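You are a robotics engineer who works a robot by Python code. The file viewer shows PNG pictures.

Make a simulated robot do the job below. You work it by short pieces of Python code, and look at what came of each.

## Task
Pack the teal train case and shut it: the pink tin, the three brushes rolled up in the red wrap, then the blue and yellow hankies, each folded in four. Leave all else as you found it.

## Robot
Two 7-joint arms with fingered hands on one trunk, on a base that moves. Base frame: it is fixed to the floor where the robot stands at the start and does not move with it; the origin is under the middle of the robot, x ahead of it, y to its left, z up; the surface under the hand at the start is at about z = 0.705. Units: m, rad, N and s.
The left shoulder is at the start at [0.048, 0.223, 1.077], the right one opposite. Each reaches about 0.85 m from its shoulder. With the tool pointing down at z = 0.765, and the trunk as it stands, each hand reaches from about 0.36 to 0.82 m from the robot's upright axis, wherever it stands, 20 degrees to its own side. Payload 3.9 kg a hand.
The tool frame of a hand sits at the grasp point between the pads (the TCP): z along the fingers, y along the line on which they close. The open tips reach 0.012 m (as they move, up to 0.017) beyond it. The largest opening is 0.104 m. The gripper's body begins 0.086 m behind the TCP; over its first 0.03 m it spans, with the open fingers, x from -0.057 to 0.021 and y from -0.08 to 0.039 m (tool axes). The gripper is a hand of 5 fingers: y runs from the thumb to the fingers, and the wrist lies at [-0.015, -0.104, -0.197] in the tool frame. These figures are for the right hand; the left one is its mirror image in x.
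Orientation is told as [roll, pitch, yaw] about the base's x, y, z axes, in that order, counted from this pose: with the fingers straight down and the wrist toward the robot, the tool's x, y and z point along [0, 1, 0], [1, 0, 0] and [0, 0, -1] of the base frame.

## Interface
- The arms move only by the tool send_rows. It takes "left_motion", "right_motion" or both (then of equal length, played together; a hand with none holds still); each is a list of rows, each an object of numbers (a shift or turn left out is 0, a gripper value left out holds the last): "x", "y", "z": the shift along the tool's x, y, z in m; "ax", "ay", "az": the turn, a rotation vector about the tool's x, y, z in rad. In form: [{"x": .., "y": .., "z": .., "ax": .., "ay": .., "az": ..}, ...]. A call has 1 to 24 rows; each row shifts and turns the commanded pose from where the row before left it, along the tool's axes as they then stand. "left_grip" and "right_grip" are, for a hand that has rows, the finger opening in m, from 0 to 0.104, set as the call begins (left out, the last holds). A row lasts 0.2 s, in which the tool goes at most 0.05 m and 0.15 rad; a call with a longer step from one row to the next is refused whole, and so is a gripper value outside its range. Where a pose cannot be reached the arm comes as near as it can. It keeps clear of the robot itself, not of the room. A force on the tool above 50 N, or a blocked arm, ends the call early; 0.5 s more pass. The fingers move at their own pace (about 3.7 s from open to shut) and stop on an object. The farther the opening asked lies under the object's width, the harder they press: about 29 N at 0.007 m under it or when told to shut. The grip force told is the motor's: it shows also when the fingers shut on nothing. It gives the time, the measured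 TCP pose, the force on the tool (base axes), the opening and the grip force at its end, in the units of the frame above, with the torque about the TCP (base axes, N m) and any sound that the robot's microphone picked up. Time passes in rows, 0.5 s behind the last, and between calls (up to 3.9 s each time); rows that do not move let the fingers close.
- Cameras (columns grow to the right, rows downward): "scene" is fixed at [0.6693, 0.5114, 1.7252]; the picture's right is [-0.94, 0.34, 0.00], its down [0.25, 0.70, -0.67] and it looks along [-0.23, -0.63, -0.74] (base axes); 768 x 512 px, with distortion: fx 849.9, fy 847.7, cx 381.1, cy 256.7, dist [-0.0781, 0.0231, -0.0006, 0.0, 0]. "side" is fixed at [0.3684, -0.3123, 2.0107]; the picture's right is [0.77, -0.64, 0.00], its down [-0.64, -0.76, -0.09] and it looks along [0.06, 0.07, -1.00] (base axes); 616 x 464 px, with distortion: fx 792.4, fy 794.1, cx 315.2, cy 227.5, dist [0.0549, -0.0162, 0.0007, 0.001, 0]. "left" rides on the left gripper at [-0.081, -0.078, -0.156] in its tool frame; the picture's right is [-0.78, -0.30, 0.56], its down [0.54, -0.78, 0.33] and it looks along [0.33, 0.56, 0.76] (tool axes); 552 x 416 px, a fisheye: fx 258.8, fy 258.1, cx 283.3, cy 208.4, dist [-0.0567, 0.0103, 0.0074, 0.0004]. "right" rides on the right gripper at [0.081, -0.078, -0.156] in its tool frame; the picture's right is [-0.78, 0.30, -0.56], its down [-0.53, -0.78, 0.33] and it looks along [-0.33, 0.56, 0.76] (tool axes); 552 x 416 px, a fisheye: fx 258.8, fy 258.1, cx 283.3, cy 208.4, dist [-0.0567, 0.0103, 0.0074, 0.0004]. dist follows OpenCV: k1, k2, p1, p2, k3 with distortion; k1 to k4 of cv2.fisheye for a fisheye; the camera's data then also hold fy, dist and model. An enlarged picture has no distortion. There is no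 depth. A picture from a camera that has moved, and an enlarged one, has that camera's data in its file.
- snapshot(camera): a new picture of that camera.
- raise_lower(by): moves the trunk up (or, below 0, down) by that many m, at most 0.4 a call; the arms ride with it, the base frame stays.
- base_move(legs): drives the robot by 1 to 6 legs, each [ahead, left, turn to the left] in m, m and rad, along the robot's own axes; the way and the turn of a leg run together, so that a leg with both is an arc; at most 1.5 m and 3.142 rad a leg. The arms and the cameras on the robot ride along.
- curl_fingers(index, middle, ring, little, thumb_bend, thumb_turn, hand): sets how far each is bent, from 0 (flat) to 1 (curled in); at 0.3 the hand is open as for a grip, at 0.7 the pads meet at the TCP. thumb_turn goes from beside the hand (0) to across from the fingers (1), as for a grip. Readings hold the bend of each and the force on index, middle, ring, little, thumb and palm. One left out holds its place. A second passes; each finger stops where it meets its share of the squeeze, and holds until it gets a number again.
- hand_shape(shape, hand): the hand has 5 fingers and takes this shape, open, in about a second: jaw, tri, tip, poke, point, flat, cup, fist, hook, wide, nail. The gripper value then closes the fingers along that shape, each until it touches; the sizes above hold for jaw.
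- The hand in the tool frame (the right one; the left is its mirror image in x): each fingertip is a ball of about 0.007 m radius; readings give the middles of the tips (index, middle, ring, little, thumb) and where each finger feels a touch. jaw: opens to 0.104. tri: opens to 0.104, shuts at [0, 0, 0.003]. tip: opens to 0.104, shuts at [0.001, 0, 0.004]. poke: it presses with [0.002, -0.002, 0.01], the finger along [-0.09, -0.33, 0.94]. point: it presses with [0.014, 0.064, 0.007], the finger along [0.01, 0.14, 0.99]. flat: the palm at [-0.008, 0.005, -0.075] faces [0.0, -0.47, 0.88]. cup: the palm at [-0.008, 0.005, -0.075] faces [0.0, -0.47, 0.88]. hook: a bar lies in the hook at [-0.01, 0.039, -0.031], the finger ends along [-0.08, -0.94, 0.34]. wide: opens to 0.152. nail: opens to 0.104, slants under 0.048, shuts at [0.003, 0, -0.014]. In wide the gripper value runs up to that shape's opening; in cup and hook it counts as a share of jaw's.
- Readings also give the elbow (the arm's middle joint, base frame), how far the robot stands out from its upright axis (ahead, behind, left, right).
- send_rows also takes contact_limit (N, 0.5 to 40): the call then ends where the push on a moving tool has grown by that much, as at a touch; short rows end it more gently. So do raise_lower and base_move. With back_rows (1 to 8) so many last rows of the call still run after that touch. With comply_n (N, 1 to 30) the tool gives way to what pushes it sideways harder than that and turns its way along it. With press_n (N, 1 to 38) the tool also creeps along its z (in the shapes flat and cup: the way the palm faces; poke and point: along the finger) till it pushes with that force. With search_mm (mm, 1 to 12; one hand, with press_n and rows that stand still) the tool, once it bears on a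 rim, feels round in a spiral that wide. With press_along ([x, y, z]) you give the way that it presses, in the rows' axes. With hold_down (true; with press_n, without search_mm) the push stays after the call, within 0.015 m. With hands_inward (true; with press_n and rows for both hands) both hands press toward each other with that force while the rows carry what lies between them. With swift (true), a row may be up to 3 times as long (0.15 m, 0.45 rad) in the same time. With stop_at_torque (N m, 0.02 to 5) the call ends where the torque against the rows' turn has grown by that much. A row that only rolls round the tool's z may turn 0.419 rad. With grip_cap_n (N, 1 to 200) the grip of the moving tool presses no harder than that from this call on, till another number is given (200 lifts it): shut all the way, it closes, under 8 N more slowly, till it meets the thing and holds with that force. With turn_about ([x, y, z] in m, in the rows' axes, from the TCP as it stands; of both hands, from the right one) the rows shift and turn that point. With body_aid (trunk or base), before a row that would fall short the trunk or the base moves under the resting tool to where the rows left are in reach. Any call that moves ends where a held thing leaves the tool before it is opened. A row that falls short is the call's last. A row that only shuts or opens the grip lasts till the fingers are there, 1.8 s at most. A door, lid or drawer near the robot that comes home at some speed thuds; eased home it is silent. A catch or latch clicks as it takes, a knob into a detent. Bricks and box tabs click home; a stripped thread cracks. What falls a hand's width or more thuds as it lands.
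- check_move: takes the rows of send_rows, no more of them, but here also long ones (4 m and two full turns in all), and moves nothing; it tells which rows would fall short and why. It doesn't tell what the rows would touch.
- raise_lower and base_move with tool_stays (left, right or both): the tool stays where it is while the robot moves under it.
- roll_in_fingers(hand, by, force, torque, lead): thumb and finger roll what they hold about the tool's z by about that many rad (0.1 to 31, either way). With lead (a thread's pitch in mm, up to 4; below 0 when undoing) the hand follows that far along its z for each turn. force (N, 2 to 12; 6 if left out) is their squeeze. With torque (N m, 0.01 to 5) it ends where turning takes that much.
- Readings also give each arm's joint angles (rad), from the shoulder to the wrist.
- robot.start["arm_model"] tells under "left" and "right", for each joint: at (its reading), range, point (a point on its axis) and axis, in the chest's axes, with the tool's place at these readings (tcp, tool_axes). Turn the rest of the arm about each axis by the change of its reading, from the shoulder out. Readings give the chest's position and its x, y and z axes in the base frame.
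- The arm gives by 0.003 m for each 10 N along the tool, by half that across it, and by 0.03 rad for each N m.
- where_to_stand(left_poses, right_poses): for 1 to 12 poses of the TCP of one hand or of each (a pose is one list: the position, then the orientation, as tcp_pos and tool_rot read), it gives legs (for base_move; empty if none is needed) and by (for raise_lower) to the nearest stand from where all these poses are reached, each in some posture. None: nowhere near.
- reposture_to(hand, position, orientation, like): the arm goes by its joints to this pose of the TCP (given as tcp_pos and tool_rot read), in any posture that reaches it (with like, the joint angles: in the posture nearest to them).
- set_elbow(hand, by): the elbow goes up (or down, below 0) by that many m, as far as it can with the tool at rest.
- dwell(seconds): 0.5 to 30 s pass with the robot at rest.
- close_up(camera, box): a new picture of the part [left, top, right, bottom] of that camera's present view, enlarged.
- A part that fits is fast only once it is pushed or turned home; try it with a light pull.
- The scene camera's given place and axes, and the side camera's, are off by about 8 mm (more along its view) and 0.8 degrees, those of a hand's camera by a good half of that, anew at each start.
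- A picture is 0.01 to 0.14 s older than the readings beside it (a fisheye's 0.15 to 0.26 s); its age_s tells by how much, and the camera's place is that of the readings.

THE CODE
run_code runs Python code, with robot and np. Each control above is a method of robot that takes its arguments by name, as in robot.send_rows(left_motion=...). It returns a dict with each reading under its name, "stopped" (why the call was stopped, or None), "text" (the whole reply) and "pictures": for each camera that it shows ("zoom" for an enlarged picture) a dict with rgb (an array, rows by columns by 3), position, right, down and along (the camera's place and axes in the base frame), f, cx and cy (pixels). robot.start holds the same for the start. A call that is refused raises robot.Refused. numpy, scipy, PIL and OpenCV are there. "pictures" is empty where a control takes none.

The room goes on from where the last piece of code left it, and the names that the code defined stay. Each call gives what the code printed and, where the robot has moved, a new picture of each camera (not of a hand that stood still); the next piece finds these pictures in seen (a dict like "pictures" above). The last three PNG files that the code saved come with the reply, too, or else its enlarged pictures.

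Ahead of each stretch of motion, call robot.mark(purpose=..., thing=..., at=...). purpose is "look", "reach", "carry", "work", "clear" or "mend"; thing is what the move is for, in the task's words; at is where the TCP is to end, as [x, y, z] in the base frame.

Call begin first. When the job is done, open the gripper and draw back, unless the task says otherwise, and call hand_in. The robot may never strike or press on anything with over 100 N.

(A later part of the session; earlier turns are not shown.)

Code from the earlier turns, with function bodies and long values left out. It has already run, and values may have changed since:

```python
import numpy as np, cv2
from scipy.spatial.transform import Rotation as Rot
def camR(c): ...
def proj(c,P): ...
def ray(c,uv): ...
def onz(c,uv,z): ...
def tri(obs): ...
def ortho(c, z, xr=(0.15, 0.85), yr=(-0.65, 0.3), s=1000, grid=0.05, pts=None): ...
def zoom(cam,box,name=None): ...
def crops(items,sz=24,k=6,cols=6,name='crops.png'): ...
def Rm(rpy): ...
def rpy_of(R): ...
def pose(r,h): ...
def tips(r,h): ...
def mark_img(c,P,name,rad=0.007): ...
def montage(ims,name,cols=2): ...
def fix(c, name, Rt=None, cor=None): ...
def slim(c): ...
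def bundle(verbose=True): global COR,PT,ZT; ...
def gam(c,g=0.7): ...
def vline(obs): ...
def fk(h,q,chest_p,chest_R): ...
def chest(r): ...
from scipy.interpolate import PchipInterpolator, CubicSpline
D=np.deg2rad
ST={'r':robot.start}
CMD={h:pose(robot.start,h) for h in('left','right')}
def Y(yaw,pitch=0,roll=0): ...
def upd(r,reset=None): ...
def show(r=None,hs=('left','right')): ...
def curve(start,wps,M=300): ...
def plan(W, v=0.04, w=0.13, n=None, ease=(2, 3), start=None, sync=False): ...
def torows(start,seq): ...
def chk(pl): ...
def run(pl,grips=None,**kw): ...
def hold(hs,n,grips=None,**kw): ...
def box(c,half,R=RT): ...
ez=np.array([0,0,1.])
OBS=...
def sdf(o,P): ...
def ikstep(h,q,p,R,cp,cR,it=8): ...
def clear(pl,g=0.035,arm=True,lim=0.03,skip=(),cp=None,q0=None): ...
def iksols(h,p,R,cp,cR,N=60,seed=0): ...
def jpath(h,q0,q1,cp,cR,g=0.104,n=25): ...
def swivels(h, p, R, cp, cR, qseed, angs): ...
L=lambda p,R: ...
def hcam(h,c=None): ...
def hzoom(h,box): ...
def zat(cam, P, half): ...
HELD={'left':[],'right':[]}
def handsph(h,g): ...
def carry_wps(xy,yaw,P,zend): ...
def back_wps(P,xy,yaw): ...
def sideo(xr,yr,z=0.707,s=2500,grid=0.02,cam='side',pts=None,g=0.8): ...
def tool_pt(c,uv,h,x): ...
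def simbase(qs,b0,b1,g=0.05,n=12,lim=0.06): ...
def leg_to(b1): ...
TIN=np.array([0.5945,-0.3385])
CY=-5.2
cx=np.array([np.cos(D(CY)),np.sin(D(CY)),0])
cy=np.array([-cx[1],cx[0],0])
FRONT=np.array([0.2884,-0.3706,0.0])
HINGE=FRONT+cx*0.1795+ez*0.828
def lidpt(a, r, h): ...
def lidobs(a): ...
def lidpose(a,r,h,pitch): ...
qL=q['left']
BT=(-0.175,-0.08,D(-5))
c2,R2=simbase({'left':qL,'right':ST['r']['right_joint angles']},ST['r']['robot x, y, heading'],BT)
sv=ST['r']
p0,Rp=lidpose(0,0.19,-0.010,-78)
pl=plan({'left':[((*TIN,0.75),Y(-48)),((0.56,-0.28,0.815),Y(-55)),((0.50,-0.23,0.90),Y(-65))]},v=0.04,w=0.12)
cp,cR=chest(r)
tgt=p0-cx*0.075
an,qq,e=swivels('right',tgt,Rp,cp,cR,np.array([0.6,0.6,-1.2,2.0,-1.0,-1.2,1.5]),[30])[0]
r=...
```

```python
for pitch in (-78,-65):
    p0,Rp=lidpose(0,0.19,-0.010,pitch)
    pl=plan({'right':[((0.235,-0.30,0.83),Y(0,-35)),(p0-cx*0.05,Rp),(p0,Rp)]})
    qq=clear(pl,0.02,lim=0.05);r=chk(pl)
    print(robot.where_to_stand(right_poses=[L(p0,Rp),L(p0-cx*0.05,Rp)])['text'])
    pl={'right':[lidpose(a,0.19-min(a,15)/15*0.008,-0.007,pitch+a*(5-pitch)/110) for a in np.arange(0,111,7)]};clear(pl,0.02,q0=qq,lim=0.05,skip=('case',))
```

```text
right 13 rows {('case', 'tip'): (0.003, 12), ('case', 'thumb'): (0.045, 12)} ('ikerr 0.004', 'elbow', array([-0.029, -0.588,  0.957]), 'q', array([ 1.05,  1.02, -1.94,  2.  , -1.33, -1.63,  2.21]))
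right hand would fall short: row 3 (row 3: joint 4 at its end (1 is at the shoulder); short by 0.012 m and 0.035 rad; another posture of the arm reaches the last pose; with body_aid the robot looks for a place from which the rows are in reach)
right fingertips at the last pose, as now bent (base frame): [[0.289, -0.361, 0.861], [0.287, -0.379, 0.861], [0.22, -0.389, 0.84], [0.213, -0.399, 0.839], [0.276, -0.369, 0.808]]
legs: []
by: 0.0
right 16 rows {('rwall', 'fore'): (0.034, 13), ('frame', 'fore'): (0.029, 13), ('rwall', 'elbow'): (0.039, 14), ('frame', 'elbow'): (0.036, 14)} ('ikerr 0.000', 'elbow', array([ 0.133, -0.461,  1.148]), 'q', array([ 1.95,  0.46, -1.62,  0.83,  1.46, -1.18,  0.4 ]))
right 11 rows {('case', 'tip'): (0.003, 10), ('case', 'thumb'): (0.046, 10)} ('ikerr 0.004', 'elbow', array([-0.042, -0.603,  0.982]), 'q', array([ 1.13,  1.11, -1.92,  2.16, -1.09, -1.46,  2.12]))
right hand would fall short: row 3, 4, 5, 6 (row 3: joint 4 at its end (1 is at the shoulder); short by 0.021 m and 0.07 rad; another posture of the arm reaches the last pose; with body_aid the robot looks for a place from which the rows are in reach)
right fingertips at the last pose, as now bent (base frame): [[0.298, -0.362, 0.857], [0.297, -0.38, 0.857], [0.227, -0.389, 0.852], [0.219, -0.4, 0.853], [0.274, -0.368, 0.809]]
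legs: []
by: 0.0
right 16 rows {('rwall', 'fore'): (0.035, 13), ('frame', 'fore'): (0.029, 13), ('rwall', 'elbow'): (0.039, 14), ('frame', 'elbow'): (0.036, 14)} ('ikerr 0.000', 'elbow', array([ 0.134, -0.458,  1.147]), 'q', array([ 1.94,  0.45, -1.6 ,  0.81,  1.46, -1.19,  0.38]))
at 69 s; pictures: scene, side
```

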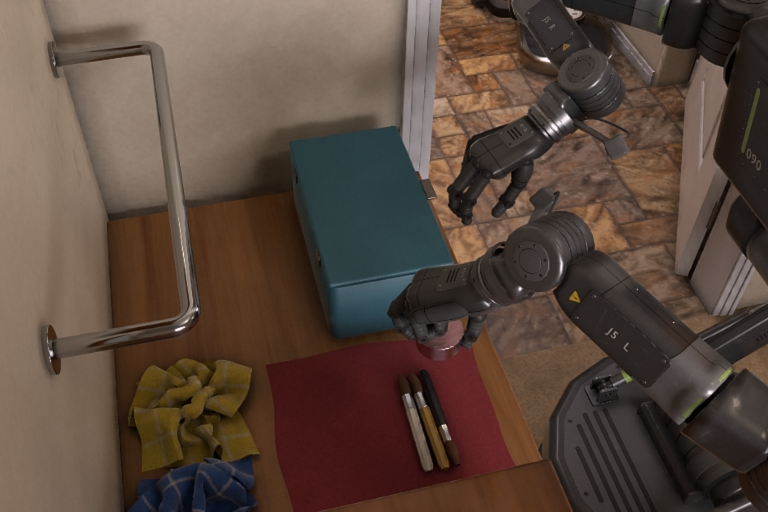

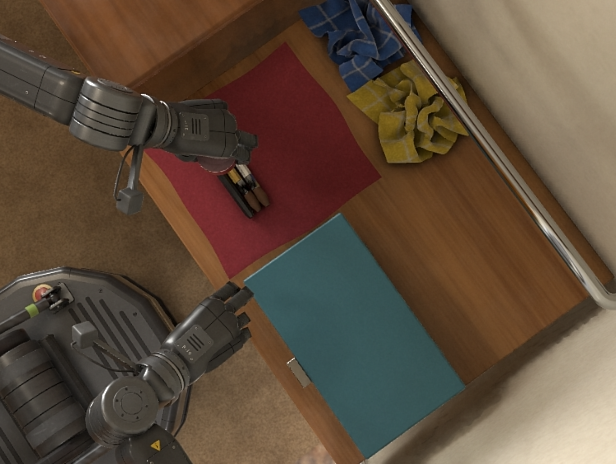

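```python
p0,Rp=lidpose(0,0.19,-0.010,-76)
pl=plan({'right':[((0.247,-0.265,0.835),Y(2,-17)),((0.238,-0.32,0.81),Y(-2,-42)),(p0-cx*0.04,Rp)]},v=0.035,w=0.13)
qq=clear(pl,0.03,lim=0.05);r=chk(pl)
assert 'every row is in reach' in r['text']
r=run(pl,{'right':0.02});show(hs=['right']);print(r['right_fingertips'])
VT=zat('right',(0.28,-0.37,0.83),55)
TAB=np.array([[0.2762,-0.3483,0.834],[0.2901,-0.3493,0.834],[0.2866,-0.3918,0.834],[0.2723,-0.3905,0.834]])
mark_img(VT,np.r_[TAB,tips(r,'right')],'z1.png',rad=0.001)
```

```text
right 13 rows {('case', 'tip'): (0.022, 2), ('case', 'pip'): (0.04, 3)} ('ikerr 0.000', 'elbow', array([-0.049, -0.597,  0.959]), 'q', array([ 1.  ,  1.07, -1.96,  2.11, -1.38, -1.66,  2.16]))
every row is in reach
right fingertips at the last pose, as now bent (base frame): [[0.251, -0.358, 0.86], [0.249, -0.376, 0.86], [0.181, -0.385, 0.842], [0.174, -0.396, 0.842], [0.236, -0.365, 0.808]]
t 72.3 stopped None base [-0.175, -0.0796, -0.09] chest [-0.1668, -0.0832, 1.0815]
right [ 0.2395 -0.3664  0.8346] [  0.8 -75.9  -5.8] err [ 0.2 -0.3 -0.6] F [7.7, -2.2, 2.6] w 0.0206 g 0.1 ff [0.0, 0.0, 0.1, 0.0, 0.1, 0.0] elbow [-0.051, -0.598, 0.958] q [0.986, 1.075, -1.95, 2.117, -1.381, -1.656, 2.152]
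[[0.0094, 0.0178, 0.004], [-0.0088, 0.017, 0.0043], [-0.0245, -0.007, -0.0548], [-0.0359, -0.0087, -0.0624], [-0.0005, -0.0181, 0.0032]]
at 72 s; pictures: scene, right, side, z1.png
```

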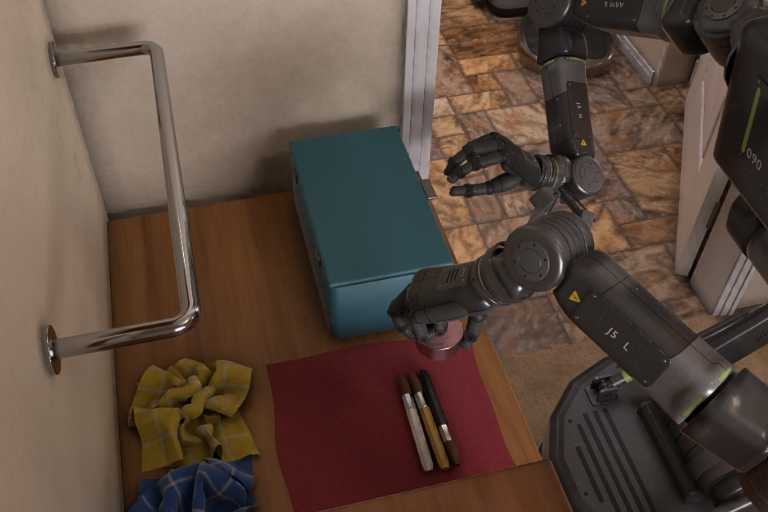

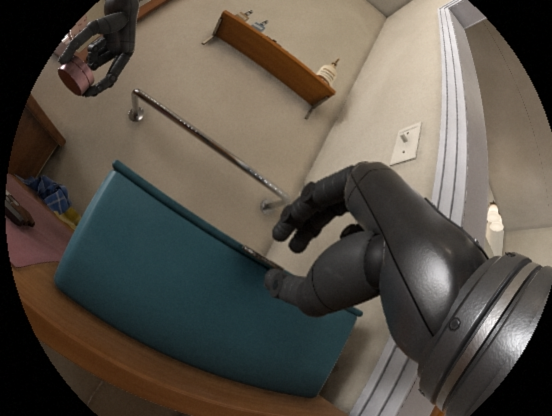

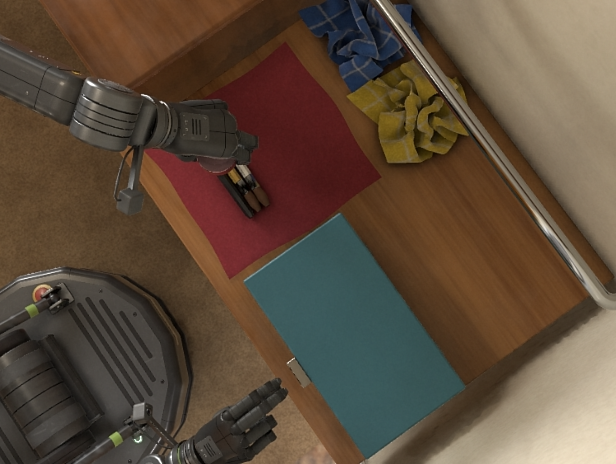

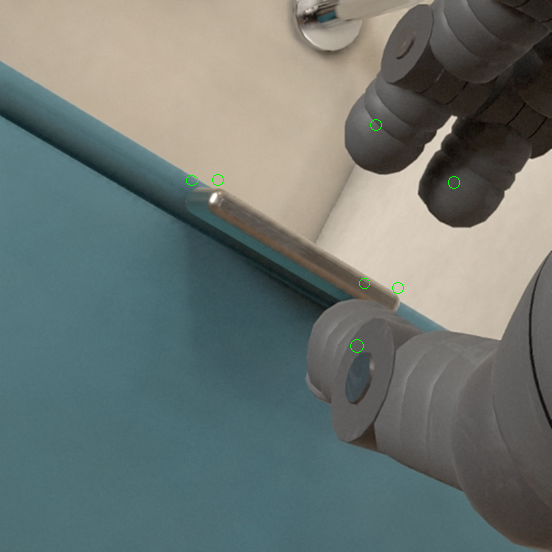

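```python
robot.mark(purpose='work',thing='lid of the teal train case',at=[0.49,-0.388,1.01])
p1,_=lidpose(0,0.1875,-0.0095,-76)
pa=CMD['right'][0];seq=[(pa+(p1-pa)*t,Rp) for t in (0.2,0.45,0.68,0.82,0.9,0.95,1.0)]
r=run({'right':seq},contact_limit=2.5);show(hs=['right']);print(r['right_fingertips'],r.get('right_touch'))
def inlid(P):
    d=P-HINGE;u=-d@cx;v=d[2];return round(float(np.hypot(u,v)),4),round(float(np.rad2deg(np.arctan2(v,u))),1),round(float(d@cy),4)
print([inlid(t) for t in tips(r,'right')[[0,1,4]]])
VT=zat('right',(0.28,-0.37,0.83),55);gam(VT).save('z1.png')
zs_=zat('scene',(0.28,-0.37,0.83),45);gam(zs_).save('z2.png')
```

```text
t 75.2 stopped None base [-0.175, -0.0796, -0.09] chest [-0.1666, -0.0833, 1.0811]
right [ 0.2822 -0.3699  0.8352] [  0.8 -75.8  -5.8] err [ 0.6  0.1 -0.5] F [7.6, -2.1, 2.5] w 0.0206 g 0.1 ff [0.0, 0.1, 0.1, 0.1, 0.0, 0.1] elbow [-0.033, -0.592, 0.96] q [1.054, 1.033, -1.916, 2.032, -1.293, -1.585, 2.196]
[[0.0094, 0.0178, 0.004], [-0.0088, 0.017, 0.0043], [-0.0245, -0.007, -0.0548], [-0.0359, -0.0087, -0.0624], [-0.0005, -0.0181, 0.0032]] None
[(0.1791, 7.5, 0.0095), (0.1788, 7.3, -0.0087), (0.1874, -3.4, -0.0003)]
at 75 s; pictures: scene, right, side, z1.png, z2.png
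```

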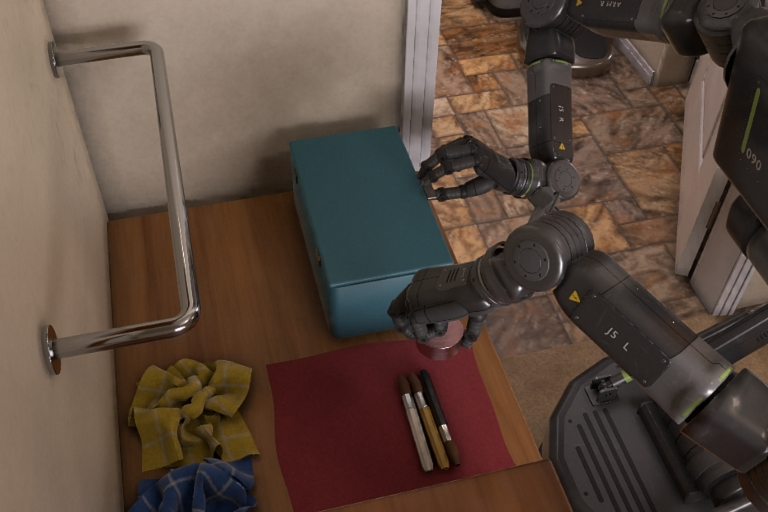

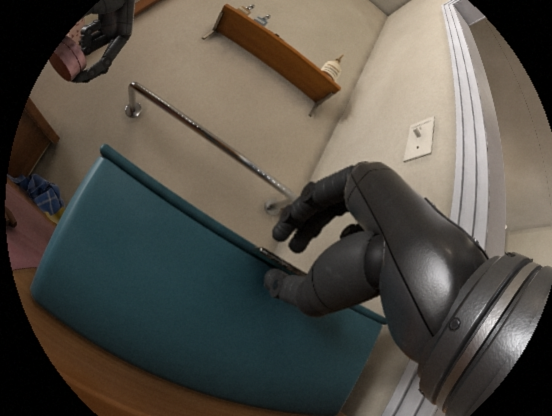

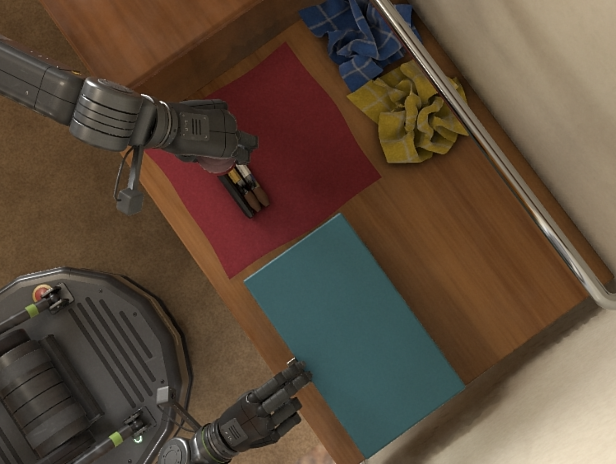

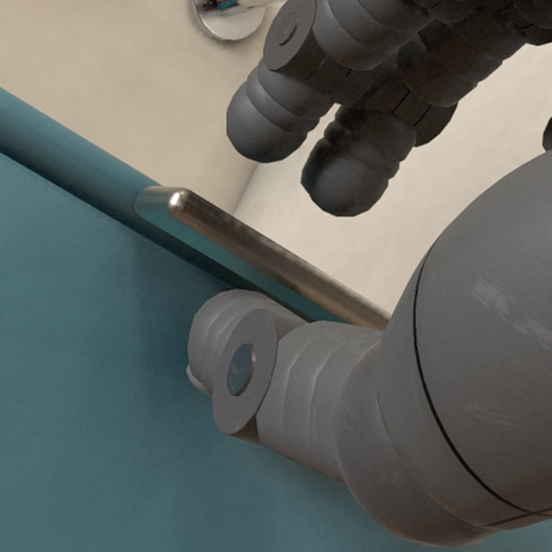

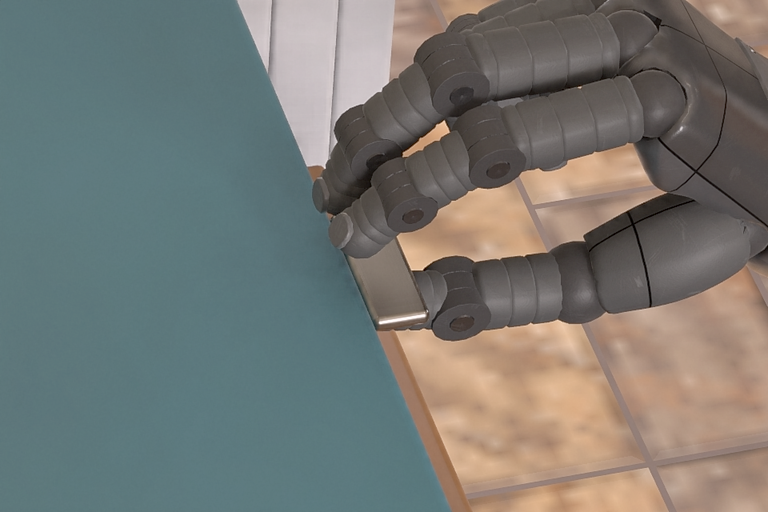

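```python
def lidtraj(a): return lidpose(a,0.1875-np.clip((a-4)/16,0,1)*0.009,-0.0085,-76+a*0.74)
r=run({'right':[lidtraj(a) for a in (1,2.5,4.5,7,10)]},contact_limit=8);show(hs=['right']);print(r.get('right_touch'),r['text'].splitlines()[-2:])
VT=zat('right',CMD['right'][0],90);gam(VT).save('z1.png')
```

```text
t 77.0 stopped None base [-0.1751, -0.0796, -0.09] chest [-0.1667, -0.0833, 1.0811]
right [ 0.2888 -0.37    0.8684] [  0.5 -68.5  -5.6] err [ 0.3  0.6 -0.1] F [5.8, -1.8, 0.2] w 0.0211 g 0.1 ff [0.0, 0.1, 0.0, 0.0, 2.0, 0.0] elbow [-0.047, -0.607, 0.987] q [1.141, 1.129, -1.861, 2.206, -1.101, -1.442, 2.084]
[None, None, None, None, [0.0007, -0.0104, 0.0015]] ['chest position: [-0.1667, -0.0833, 1.0811]', 'chest axes: [[0.9866, -0.0913, -0.1355], [0.0922, 0.9957, 0.0008], [0.1349, -0.0133, 0.9908]]']
at 77 s; pictures: scene, right, side, z1.png
```

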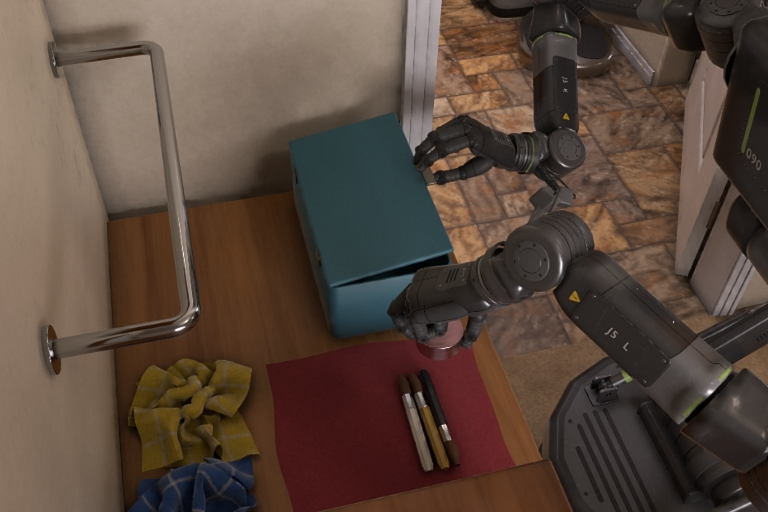

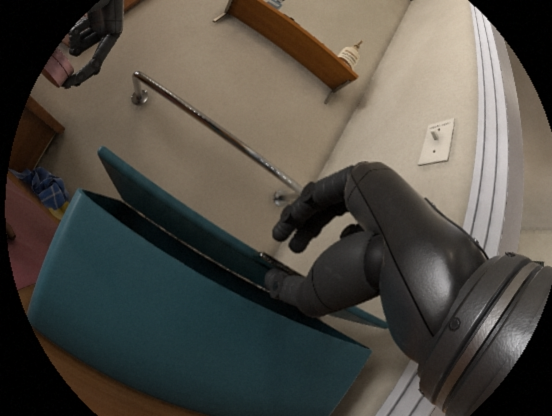

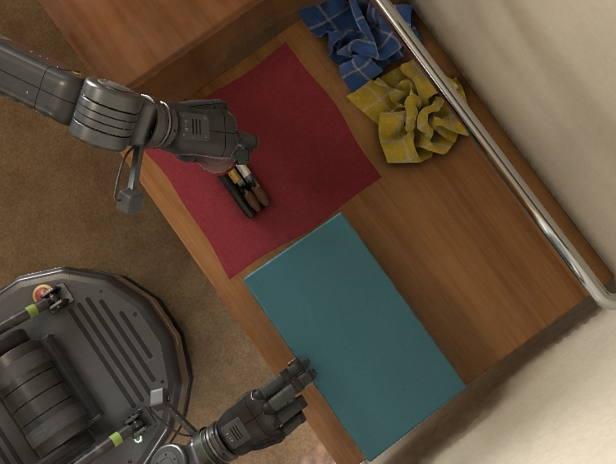

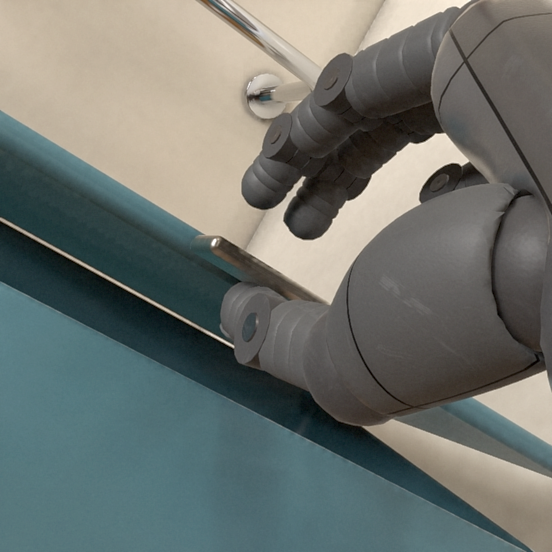

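```python
A=[13,19,27,36,45,54,63,71,78,84,88,90]
pl={'right':[lidtraj(a) for a in A]};clear(pl,0.02,lim=0.05,skip=('case',));r=chk(pl)
assert 'every row is in reach' in r['text']
r=run(pl);show(hs=['right']);print(r.get('right_touch'))
VT=zat('right',CMD['right'][0],90);gam(VT).save('z1.png')
```

```text
right 12 rows {('rwall', 'fore'): (0.033, 11), ('frame', 'fore'): (0.029, 11), ('rwall', 'elbow'): (0.043, 11), ('frame', 'elbow'): (0.045, 11)} ('ikerr 0.000', 'elbow', array([ 0.078, -0.536,  1.138]), 'q', array([ 1.95,  0.75, -1.6 ,  1.4 ,  1.2 , -1.1 ,  0.75]))
every row is in reach
right fingertips at the last pose, as now bent (base frame): [[0.494, -0.38, 1.011], [0.492, -0.398, 1.011], [0.457, -0.411, 1.065], [0.454, -0.421, 1.072], [0.458, -0.386, 1.006]]
t 79.8 stopped None base [-0.1751, -0.0796, -0.09] chest [-0.1652, -0.0831, 1.0803]
right [ 0.4749 -0.3867  1.0123] [ 0.3 -9.2 -5. ] err [-0.   0.9  0.1] F [-0.6, 0.0, 0.7] w 0.0208 g 0.0 ff [0.0, 0.0, 0.0, 0.0, 1.2, 0.0] elbow [0.076, -0.537, 1.141] q [1.972, 0.745, -1.623, 1.41, 1.22, -1.098, 0.757]
[None, None, None, None, [0.0001, -0.011, 0.0033]]
at 80 s; pictures: scene, right, side, z1.png
```

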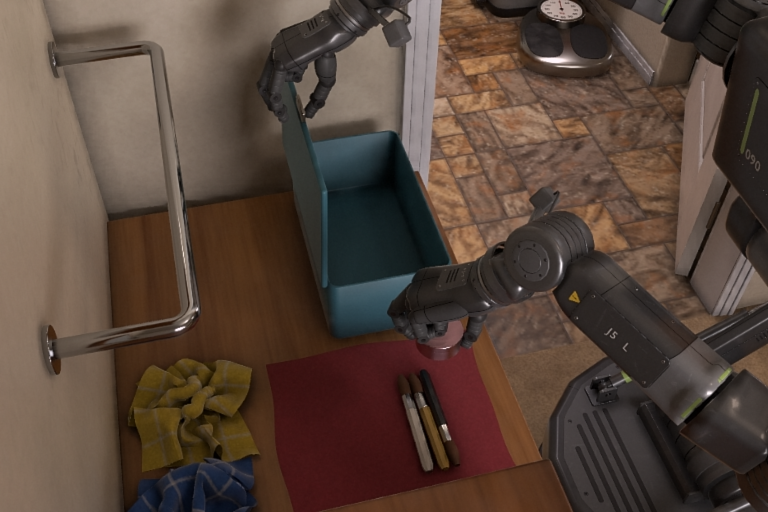

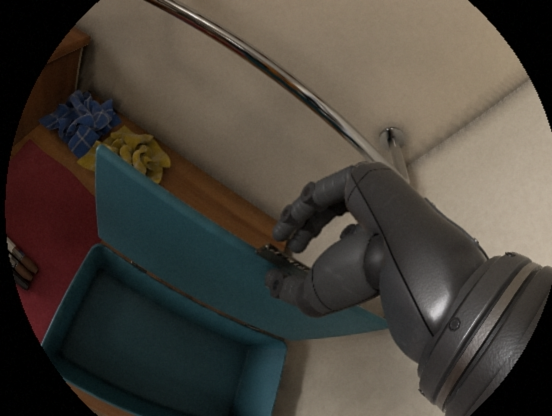

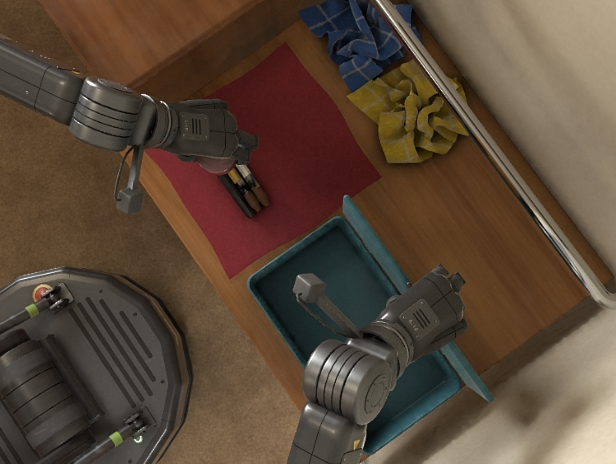

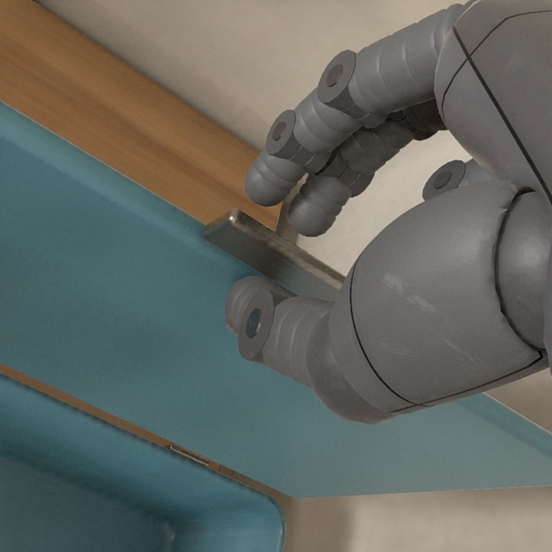

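```python
pl={'right':[lidpose(a,0.1785,-0.0085,-9.4+(a-90)*0.4) for a in (92.5,95,97.5,100,102.5,105,107.5,110)]};clear(pl,0.02,lim=0.05,skip=('case',))
r=run(pl,contact_limit=2.0);show(hs=['right']);print(r.get('right_touch'),inlid(tips(r,'right')[4]))
VT=zat('right',CMD['right'][0],90);gam(VT).save('z1.png')
```

```text
right 8 rows {('rwall', 'fore'): (0.033, 0), ('rwall', 'elbow'): (0.036, 2), ('frame', 'fore'): (0.028, 0), ('frame', 'elbow'): (0.034, 3), ('rail', 'pip'): (0.041, 7)} ('ikerr 0.000', 'elbow', array([ 0.136, -0.461,  1.14 ]), 'q', array([ 1.92,  0.46, -1.59,  0.83,  1.41, -1.13,  0.4 ]))
STOPPED stopped in row 6 (right hand): the force on the tool changed by as much as was asked; the commanded pose now lies on the row's line, as far along as the tool got
t 82.3 stopped stopped in row 6 (right hand): the force on the tool changed by as much as was asked; the commanded pose now lies on the row's line, as far along as the tool got base [-0.1751, -0.0796, -0.09] chest [-0.1651, -0.0831, 1.0803]
right [ 0.5131 -0.3905  1.0081] [ 0.  -4.2 -5.2] err [0. 0. 0.] F [-0.9, -0.2, 0.1] w 0.0223 g 0.1 ff [0.0, 0.0, 0.0, 0.0, 1.2, 0.1] elbow [0.112, -0.497, 1.141] q [1.939, 0.583, -1.588, 1.086, 1.326, -1.131, 0.56]
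[None, None, None, None, [0.0007, -0.0115, 0.0033]] (0.1775, 98.8, 0.0014)
at 82 s; pictures: scene, right, side, z1.png
```

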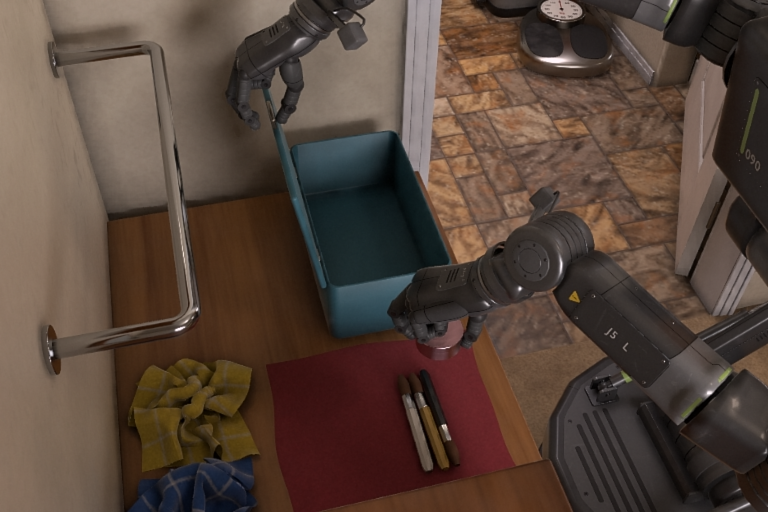

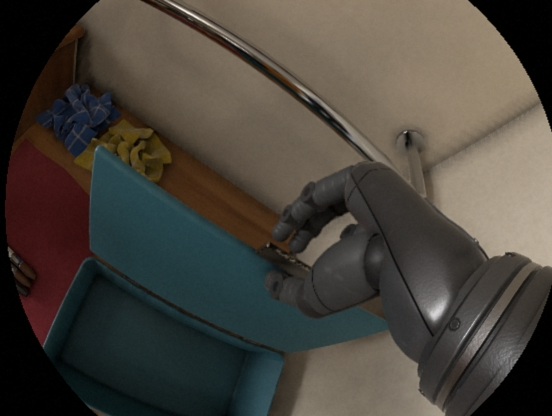

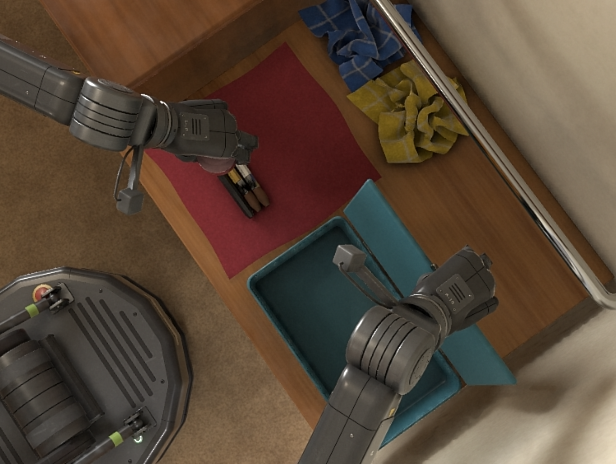

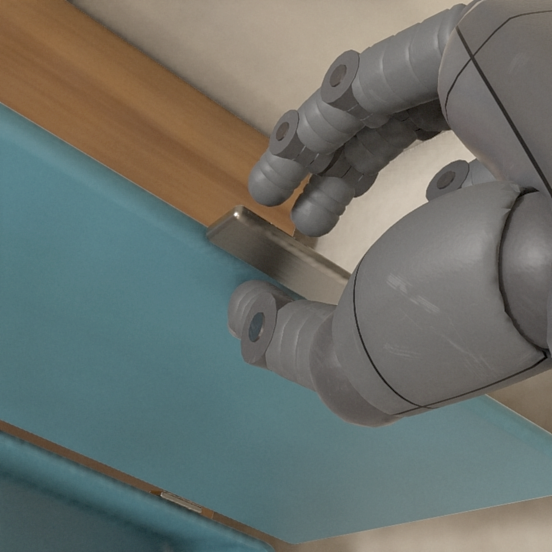

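```python
sideo((0.25,0.53),(-0.57,-0.19),z=0.826,s=2500).save('b1.png')
sideo((0.25,0.53),(-0.57,-0.19),z=0.826,s=2500,cam='scene').save('b2.png')
del OBS['case']
CM=(FRONT+cx*0.09)*[1,1,0]
def cpt(u,v,z): return CM+cx*u+cy*v+ez*z
RCc=np.c_[cx,cy,ez]
OBS['cF']=box(cpt(-0.0855,0,0.766),(0.003,0.157,0.061),RCc);OBS['cB']=box(cpt(0.0855,0,0.766),(0.003,0.157,0.061),RCc)
OBS['cL']=box(cpt(0,0.154,0.766),(0.088,0.003,0.061),RCc);OBS['cR']=box(cpt(0,-0.154,0.766),(0.088,0.003,0.061),RCc)
OBS['lid']=lidobs(101.5)
HELD['left']=[(0,0,0.003,0.03)]
for yaw in(-60,-75,-90):
  for u,v in[(-0.04,0.06),(-0.04,0.04),(-0.035,0.07)]:
    print(yaw,u,v,end=' ');clear({'left':[(cpt(u,v,z),Y(yaw)) for z in np.arange(0.86,0.72,-0.015)]},0.065,arm=False,skip=('table',),lim=0.02)
```

```text
-60 -0.04 0.06 left 10 rows {('cF', 'tip'): (0.013, 9), ('cF', 'held'): (0.012, 2), ('cF', 'thumb'): (0.003, 9), ('cF', 'thenar'): (-0.008, 8), ('cF', 'palm'): (0.002, 9), ('cF', 'flange'): (0.004, 9), ('cL', 'flange'): (0.011, 9)} 
-60 -0.04 0.04 left 10 rows {('cF', 'tip'): (0.013, 9), ('cF', 'held'): (0.012, 2), ('cF', 'thumb'): (0.003, 9), ('cF', 'thenar'): (-0.008, 8), ('cF', 'palm'): (0.002, 9), ('cF', 'flange'): (0.004, 9)} 
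-60 -0.035 0.07 left 10 rows {('cF', 'held'): (0.017, 2), ('cF', 'tip'): (0.018, 9), ('cF', 'thumb'): (0.008, 9), ('cF', 'thenar'): (-0.003, 8), ('cF', 'palm'): (0.007, 9), ('cL', 'flange'): (0.006, 9), ('cL', 'palm'): (0.013, 9), ('cF', 'flange'): (0.007, 9)} 
-75 -0.04 0.06 left 10 rows {('cF', 'held'): (0.012, 2), ('cF', 'thumb'): (0.014, 9), ('cF', 'thenar'): (0.002, 8), ('cF', 'palm'): (0.009, 9), ('cF', 'flange'): (0.013, 9), ('cL', 'flange'): (0.009, 9)} 
-75 -0.04 0.04 left 10 rows {('cF', 'held'): (0.012, 2), ('cF', 'thumb'): (0.014, 9), ('cF', 'thenar'): (0.002, 8), ('cF', 'palm'): (0.009, 9), ('cF', 'flange'): (0.013, 9)} 
-75 -0.035 0.07 left 10 rows {('cF', 'held'): (0.017, 2), ('cF', 'thumb'): (0.019, 9), ('cF', 'thenar'): (0.007, 8), ('cL', 'thenar'): (0.018, 9), ('cF', 'palm'): (0.014, 9), ('cL', 'flange'): (0.004, 9), ('cF', 'flange'): (0.017, 9), ('cL', 'palm'): (0.017, 9)} 
-90 -0.04 0.06 left 10 rows {('cF', 'held'): (0.012, 2), ('cF', 'thenar'): (0.013, 8), ('cF', 'palm'): (0.015, 9), ('cL', 'flange'): (0.009, 9)} 
-90 -0.04 0.04 left 10 rows {('cF', 'held'): (0.012, 2), ('cF', 'thenar'): (0.013, 8), ('cF', 'palm'): (0.015, 9)} 
-90 -0.035 0.07 left 10 rows {('cF', 'held'): (0.017, 2), ('cL', 'thenar'): (0.014, 8), ('cF', 'thenar'): (0.018, 8), ('cL', 'flange'): (0.004, 9)}
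at 82 s; pictures: b1.png, b2.png
```

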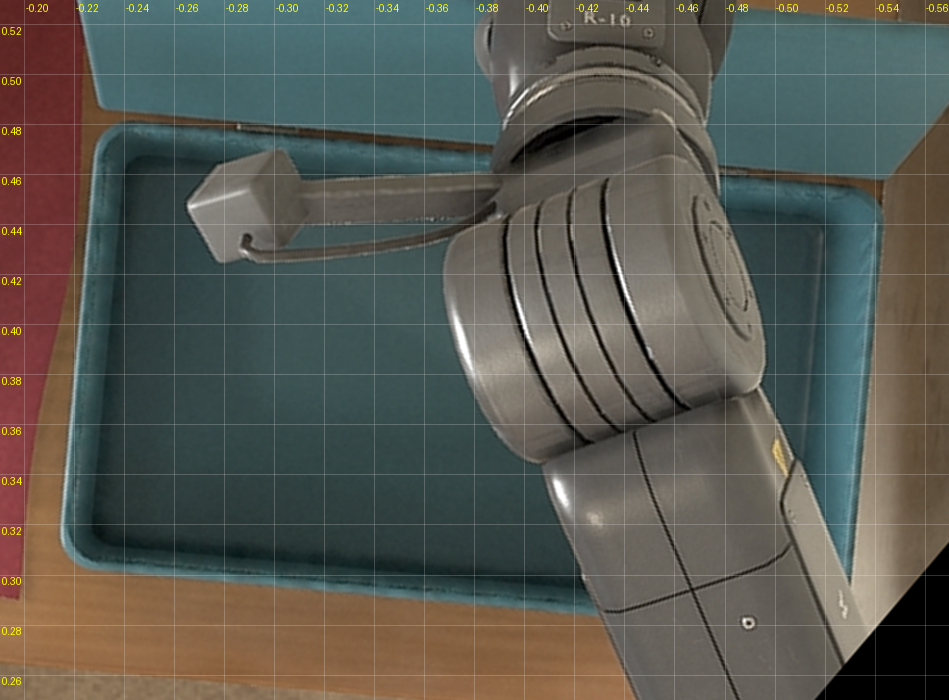

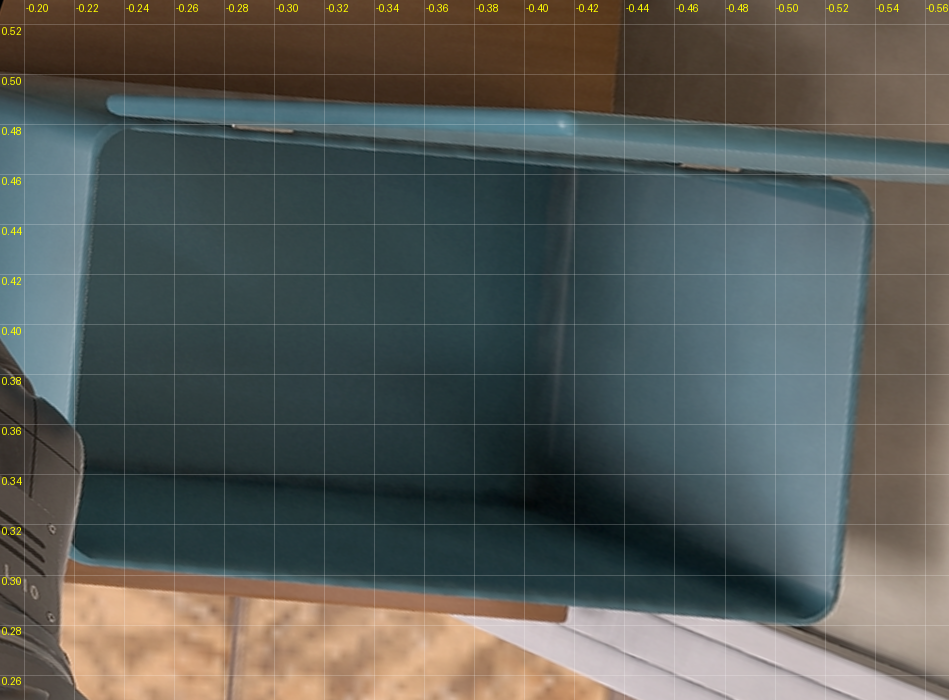

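```python
pT=cpt(-0.038,0.05,0)
pr=CMD['right'][0]
pl=plan({'right':[(pr+[-0.001,0,0.035],Y(CY,-6)),((0.42,-0.385,1.045),Y(0,-8)),((0.27,-0.40,0.97),Y(15,-5))],
         'left':[((0.38,-0.17,0.90),Y(-62)),(pT+[0.003,0.02,0.885],Y(-88)),(pT+[0,0,0.84],Y(-92)),(pT+[0,0,0.738],Y(-92))]},v=0.04,w=0.12,ease=(2,4))
clear(pl,0.05,skip=('table',),lim=0.035);r=chk(pl)
```

```text
right 14 rows {('frame', 'elbow'): (0.035, 0), ('lid', 'tip'): (0.015, 0), ('frame', 'fore'): (0.029, 4), ('rwall', 'fore'): (0.034, 3)} ('ikerr 0.000', 'elbow', array([-0.08 , -0.627,  1.101]), 'q', array([ 1.96,  1.32, -1.57,  2.12,  1.41, -1.09,  0.51]))
left 14 rows {('cF', 'held'): (0.014, 9), ('cF', 'tip'): (0.033, 9), ('cF', 'thumb'): (0.029, 10), ('cF', 'pip'): (0.028, 10), ('cF', 'palm'): (0.021, 13), ('cF', 'thenar'): (0.017, 13), ('cL', 'flange'): (0.025, 13), ('cL', 'thenar'): (0.034, 12)} ('ikerr 0.000', 'elbow', array([0.181, 0.018, 0.969]), 'q', array([ 1.35, -0.22, -1.35,  0.69,  1.55, -0.98, -0.77]))
arm-arm 0.061 8
every row is in reach
left fingertips at the last pose, as now bent (base frame): [[0.335, -0.356, 0.734], [0.353, -0.357, 0.734], [0.37, -0.323, 0.804], [0.382, -0.322, 0.809], [0.345, -0.293, 0.735]]
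right fingertips at the last pose, as now bent (base frame): [[0.285, -0.387, 0.968], [0.289, -0.404, 0.968], [0.265, -0.427, 1.024], [0.266, -0.438, 1.031], [0.252, -0.405, 0.965]]
at 82 s; pictures: scene, side
```

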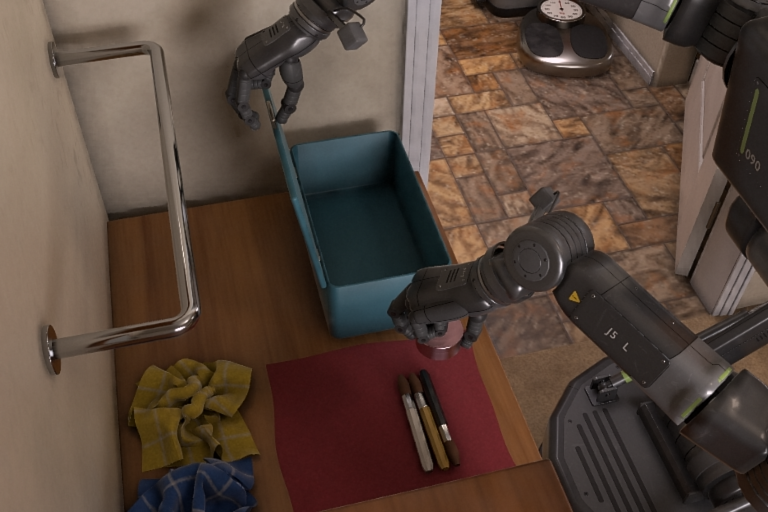

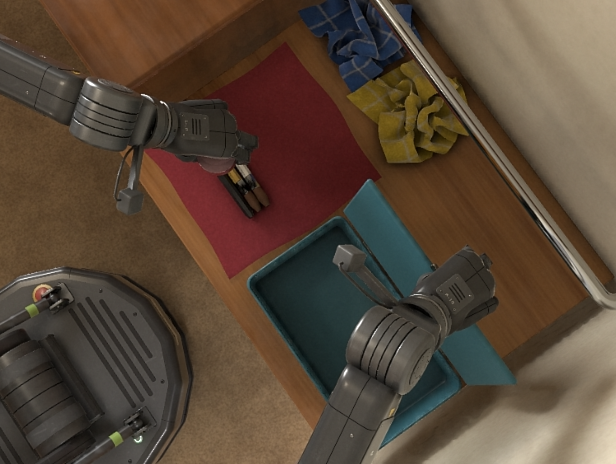

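```python
pl=plan({'right':[(pr+[0.001,0,0.042],Y(CY,-6)),((0.43,-0.385,1.052),Y(0,-8)),((0.27,-0.40,0.97),Y(15,-5))],
         'left':[((0.38,-0.17,0.90),Y(-62)),(pT+[0.003,0.02,0.885],Y(-88)),(pT+[0,0,0.84],Y(-92)),(pT+[0,0,0.735],Y(-92))]},v=0.037,w=0.12,ease=(3,4))
robot.mark(purpose='carry',thing='pink tin',at=[float(v) for v in pT+[0,0,0.724]])
r=run(pl);show()
r=run({'left':[(pT+[0,0,z],Y(-92)) for z in (0.731,0.728,0.725,0.722,0.7195)]},contact_limit=2.5);show(hs=['left'])
```

```text
t 86.2 stopped None base [-0.175, -0.0796, -0.09] chest [-0.1663, -0.0852, 1.0806]
left [ 0.3452 -0.3265  0.7342] [  0.   -0.3 -91.9] err [ 0.5 -1.  -0.8] F [-0.4, 0.1, -0.2] w 0.0475 g 10.2 ff [4.8, 5.8, 0.1, 0.0, 10.0, 0.1] elbow [0.185, 0.022, 0.981] q [1.396, -0.208, -1.489, 0.689, 1.714, -0.918, -0.787]
right [ 0.2702 -0.4009  0.9698] [-0.1 -5.4 15. ] err [ 0.2 -0.9 -0.2] F [0.4, 0.0, 0.4] w 0.0211 g 0.0 ff [0.0, 0.2, 0.0, 0.0, 0.0, 0.1] elbow [-0.08, -0.628, 1.1] q [1.937, 1.316, -1.543, 2.124, 1.401, -1.098, 0.525]
STOPPED stopped in row 5 (left hand): the force on the tool changed by as much as was asked; the commanded pose now lies on the row's line, as far along as the tool got
t 87.7 stopped stopped in row 5 (left hand): the force on the tool changed by as much as was asked; the commanded pose now lies on the row's line, as far along as the tool got base [-0.175, -0.0796, -0.09] chest [-0.1663, -0.0852, 1.0806]
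left [ 0.3455 -0.3259  0.7254] [  0.   -0.3 -91.8] err [0. 0. 0.] F [0.5, 0.2, 1.0] w 0.0475 g 10.0 ff [4.7, 5.9, 0.1, 0.1, 10.1, 0.0] elbow [0.182, 0.02, 0.976] q [1.379, -0.215, -1.484, 0.668, 1.709, -0.911, -0.808]
at 88 s; pictures: scene, right, left, side
```

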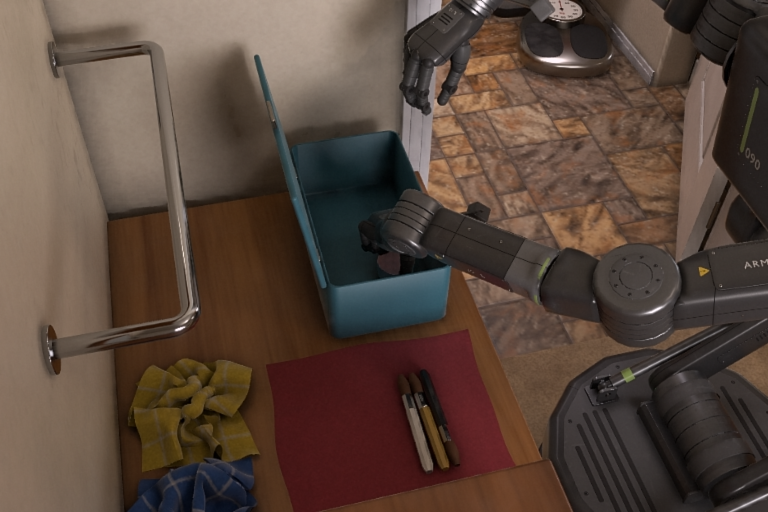

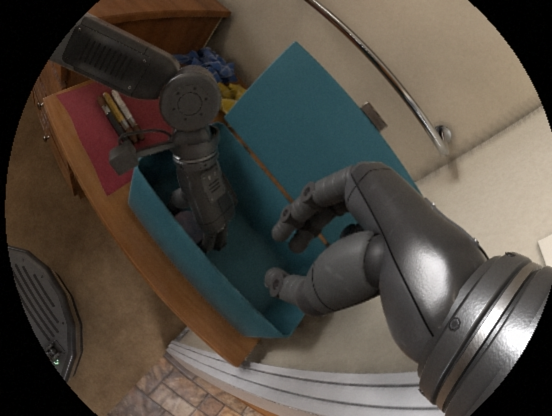

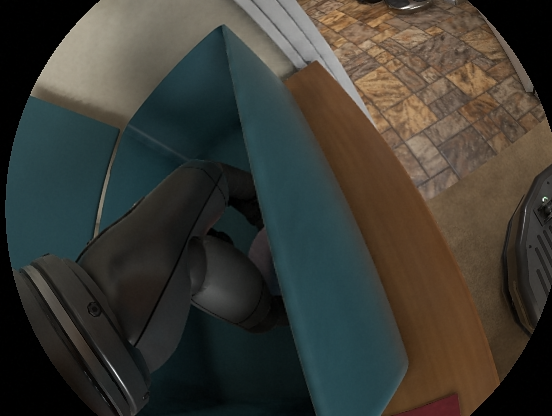

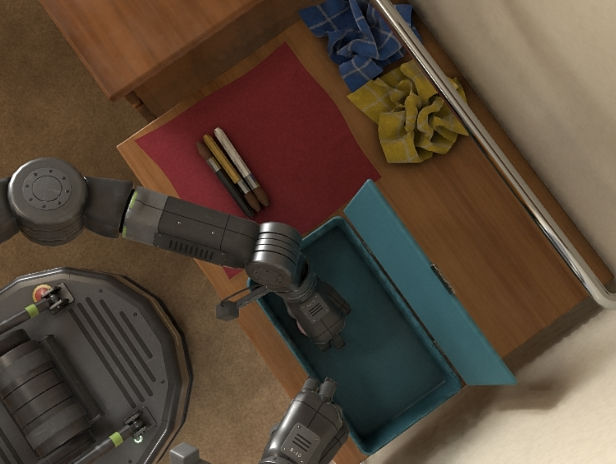

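```python
HELD['left']=[]
GL=np.array([0.3376,0.030,0]);GR=np.array([0.323,-0.130,0]);YL,YR=-27,17
pl=plan({'left':[(pT+[0,0,0.80],Y(-92)),(pT+[0.002,0.015,0.868],Y(-88)),((0.35,-0.17,0.875),Y(-58)),((0.342,0.015,0.80),Y(-30)),(GL+[0,0,0.75],Y(YL)),(GL+[0,0,0.7225],Y(YL))],
         'right':[((0.265,-0.395,0.965),Y(15,-5)),((0.26,-0.385,0.95),Y(16,-4)),((0.27,-0.29,0.885),Y(17,-2)),((0.312,-0.14,0.80),Y(17)),(GR+[0,0,0.75],Y(YR)),(GR+[0,0,0.7225],Y(YR))]},v=0.042,w=0.13,ease=(2,4),sync=True)
# keep both hands at the same waypoint at the same time
def plan2(WL,WR,v=0.04,w=0.12,ease=(2,3),n=None,start=None):
    st=start or CMD;H={'left':WL,'right':WR};K=len(WL)+1;P={};V={};ref={}
    for h,W in H.items():
        P[h]=np.array([st[h][0]]+[np.array(a[0],float) for a in W]);Rs=[st[h][1]]+[a[1] for a in W]
        ref[h]=Rot.from_matrix(Rs[K//2]);V[h]=np.array([(Rot.from_matrix(R)*ref[h].inv()).as_rotvec() for R in Rs])
    d=np.max([np.maximum(np.linalg.norm(np.diff(P[h],axis=0),axis=1)/v,np.linalg.norm(np.diff(V[h],axis=0),axis=1)/w) for h in H],axis=0)+1e-3
    u=np.r_[0,np.cumsum(d)];uu=np.linspace(0,u[-1],400)
    fP={h:PchipInterpolator(u,P[h]) for h in H};fV={h:PchipInterpolator(u,V[h]) for h in H}
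    s=np.max([np.maximum(np.linalg.norm(np.diff(fP[h](uu),axis=0),axis=1)/v,np.linalg.norm(np.diff(fV[h](uu),axis=0),axis=1)/w) for h in H],axis=0)+1e-9
    s=np.r_[0,np.cumsum(s)]
    def prof(n):
        i=np.arange(n);return np.minimum(1,np.minimum((i+1)/(ease[0]+0.5),(n-i)/(ease[1]+0.5)))
    if n is None:
        n=1
        while prof(n).sum()<s[-1]: n+=1
    f=np.cumsum(prof(n));t=np.interp(f/f[-1]*s[-1],s,uu)
    return {h:[(fP[h](a),(Rot.from_rotvec(fV[h](a))*ref[h]).as_matrix()) for a in t] for h in H}
pl=plan2([(pT+[0,0,0.80],Y(-92)),(pT+[0.002,0.015,0.868],Y(-88)),((0.35,-0.15,0.875),Y(-58)),((0.342,0.02,0.80),Y(-30)),(GL+[0,0,0.75],Y(YL)),(GL+[0,0,0.7225],Y(YL))],
         [((0.267,-0.40,0.965),Y(15,-5)),((0.26,-0.395,0.955),Y(16,-4)),((0.26,-0.32,0.90),Y(20,-2)),((0.305,-0.15,0.81),Y(19)),(GR+[0,0,0.75],Y(YR)),(GR+[0,0,0.7225],Y(YR))],v=0.042,w=0.13,ease=(2,4))
clear(pl,0.04,skip=('table',),lim=0.03);r=chk(pl)
```

```text
left 18 rows {('cF', 'palm'): (0.022, 0), ('cF', 'thenar'): (0.017, 0), ('cF', 'thumb'): (0.029, 1), ('cF', 'pip'): (0.028, 1), ('cL', 'flange'): (0.028, 0), ('chest', 'palm'): (0.016, 17), ('chest', 'flange'): (0.019, 17)} ('ikerr 0.000', 'elbow', array([0.131, 0.353, 1.014]), 'q', array([ 1.45,  0.87, -1.76,  1.93,  0.7 , -0.85,  1.03]))
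right 18 rows {('cF', 'tip'): (0.014, 11), ('cL', 'tip'): (0.013, 11), ('rwall', 'elbow'): (0.029, 12), ('frame', 'elbow'): (0.027, 12), ('cF', 'palm'): (0.019, 17), ('cL', 'palm'): (0.019, 17)} ('ikerr 0.000', 'elbow', array([ 0.137, -0.453,  0.999]), 'q', array([ 1.47,  0.43, -1.78,  1.78,  0.65, -1.05,  1.27]))
arm-arm 0.01 17
every row is in reach
left fingertips at the last pose, as now bent (base frame): [[0.361, 0.009, 0.72], [0.37, 0.024, 0.72], [0.346, 0.054, 0.79], [0.351, 0.065, 0.795], [0.309, 0.045, 0.721]]
right fingertips at the last pose, as now bent (base frame): [[0.339, -0.117, 0.719], [0.344, -0.134, 0.719], [0.325, -0.156, 0.778], [0.327, -0.167, 0.785], [0.309, -0.135, 0.72]]
at 88 s; pictures: scene, side
```

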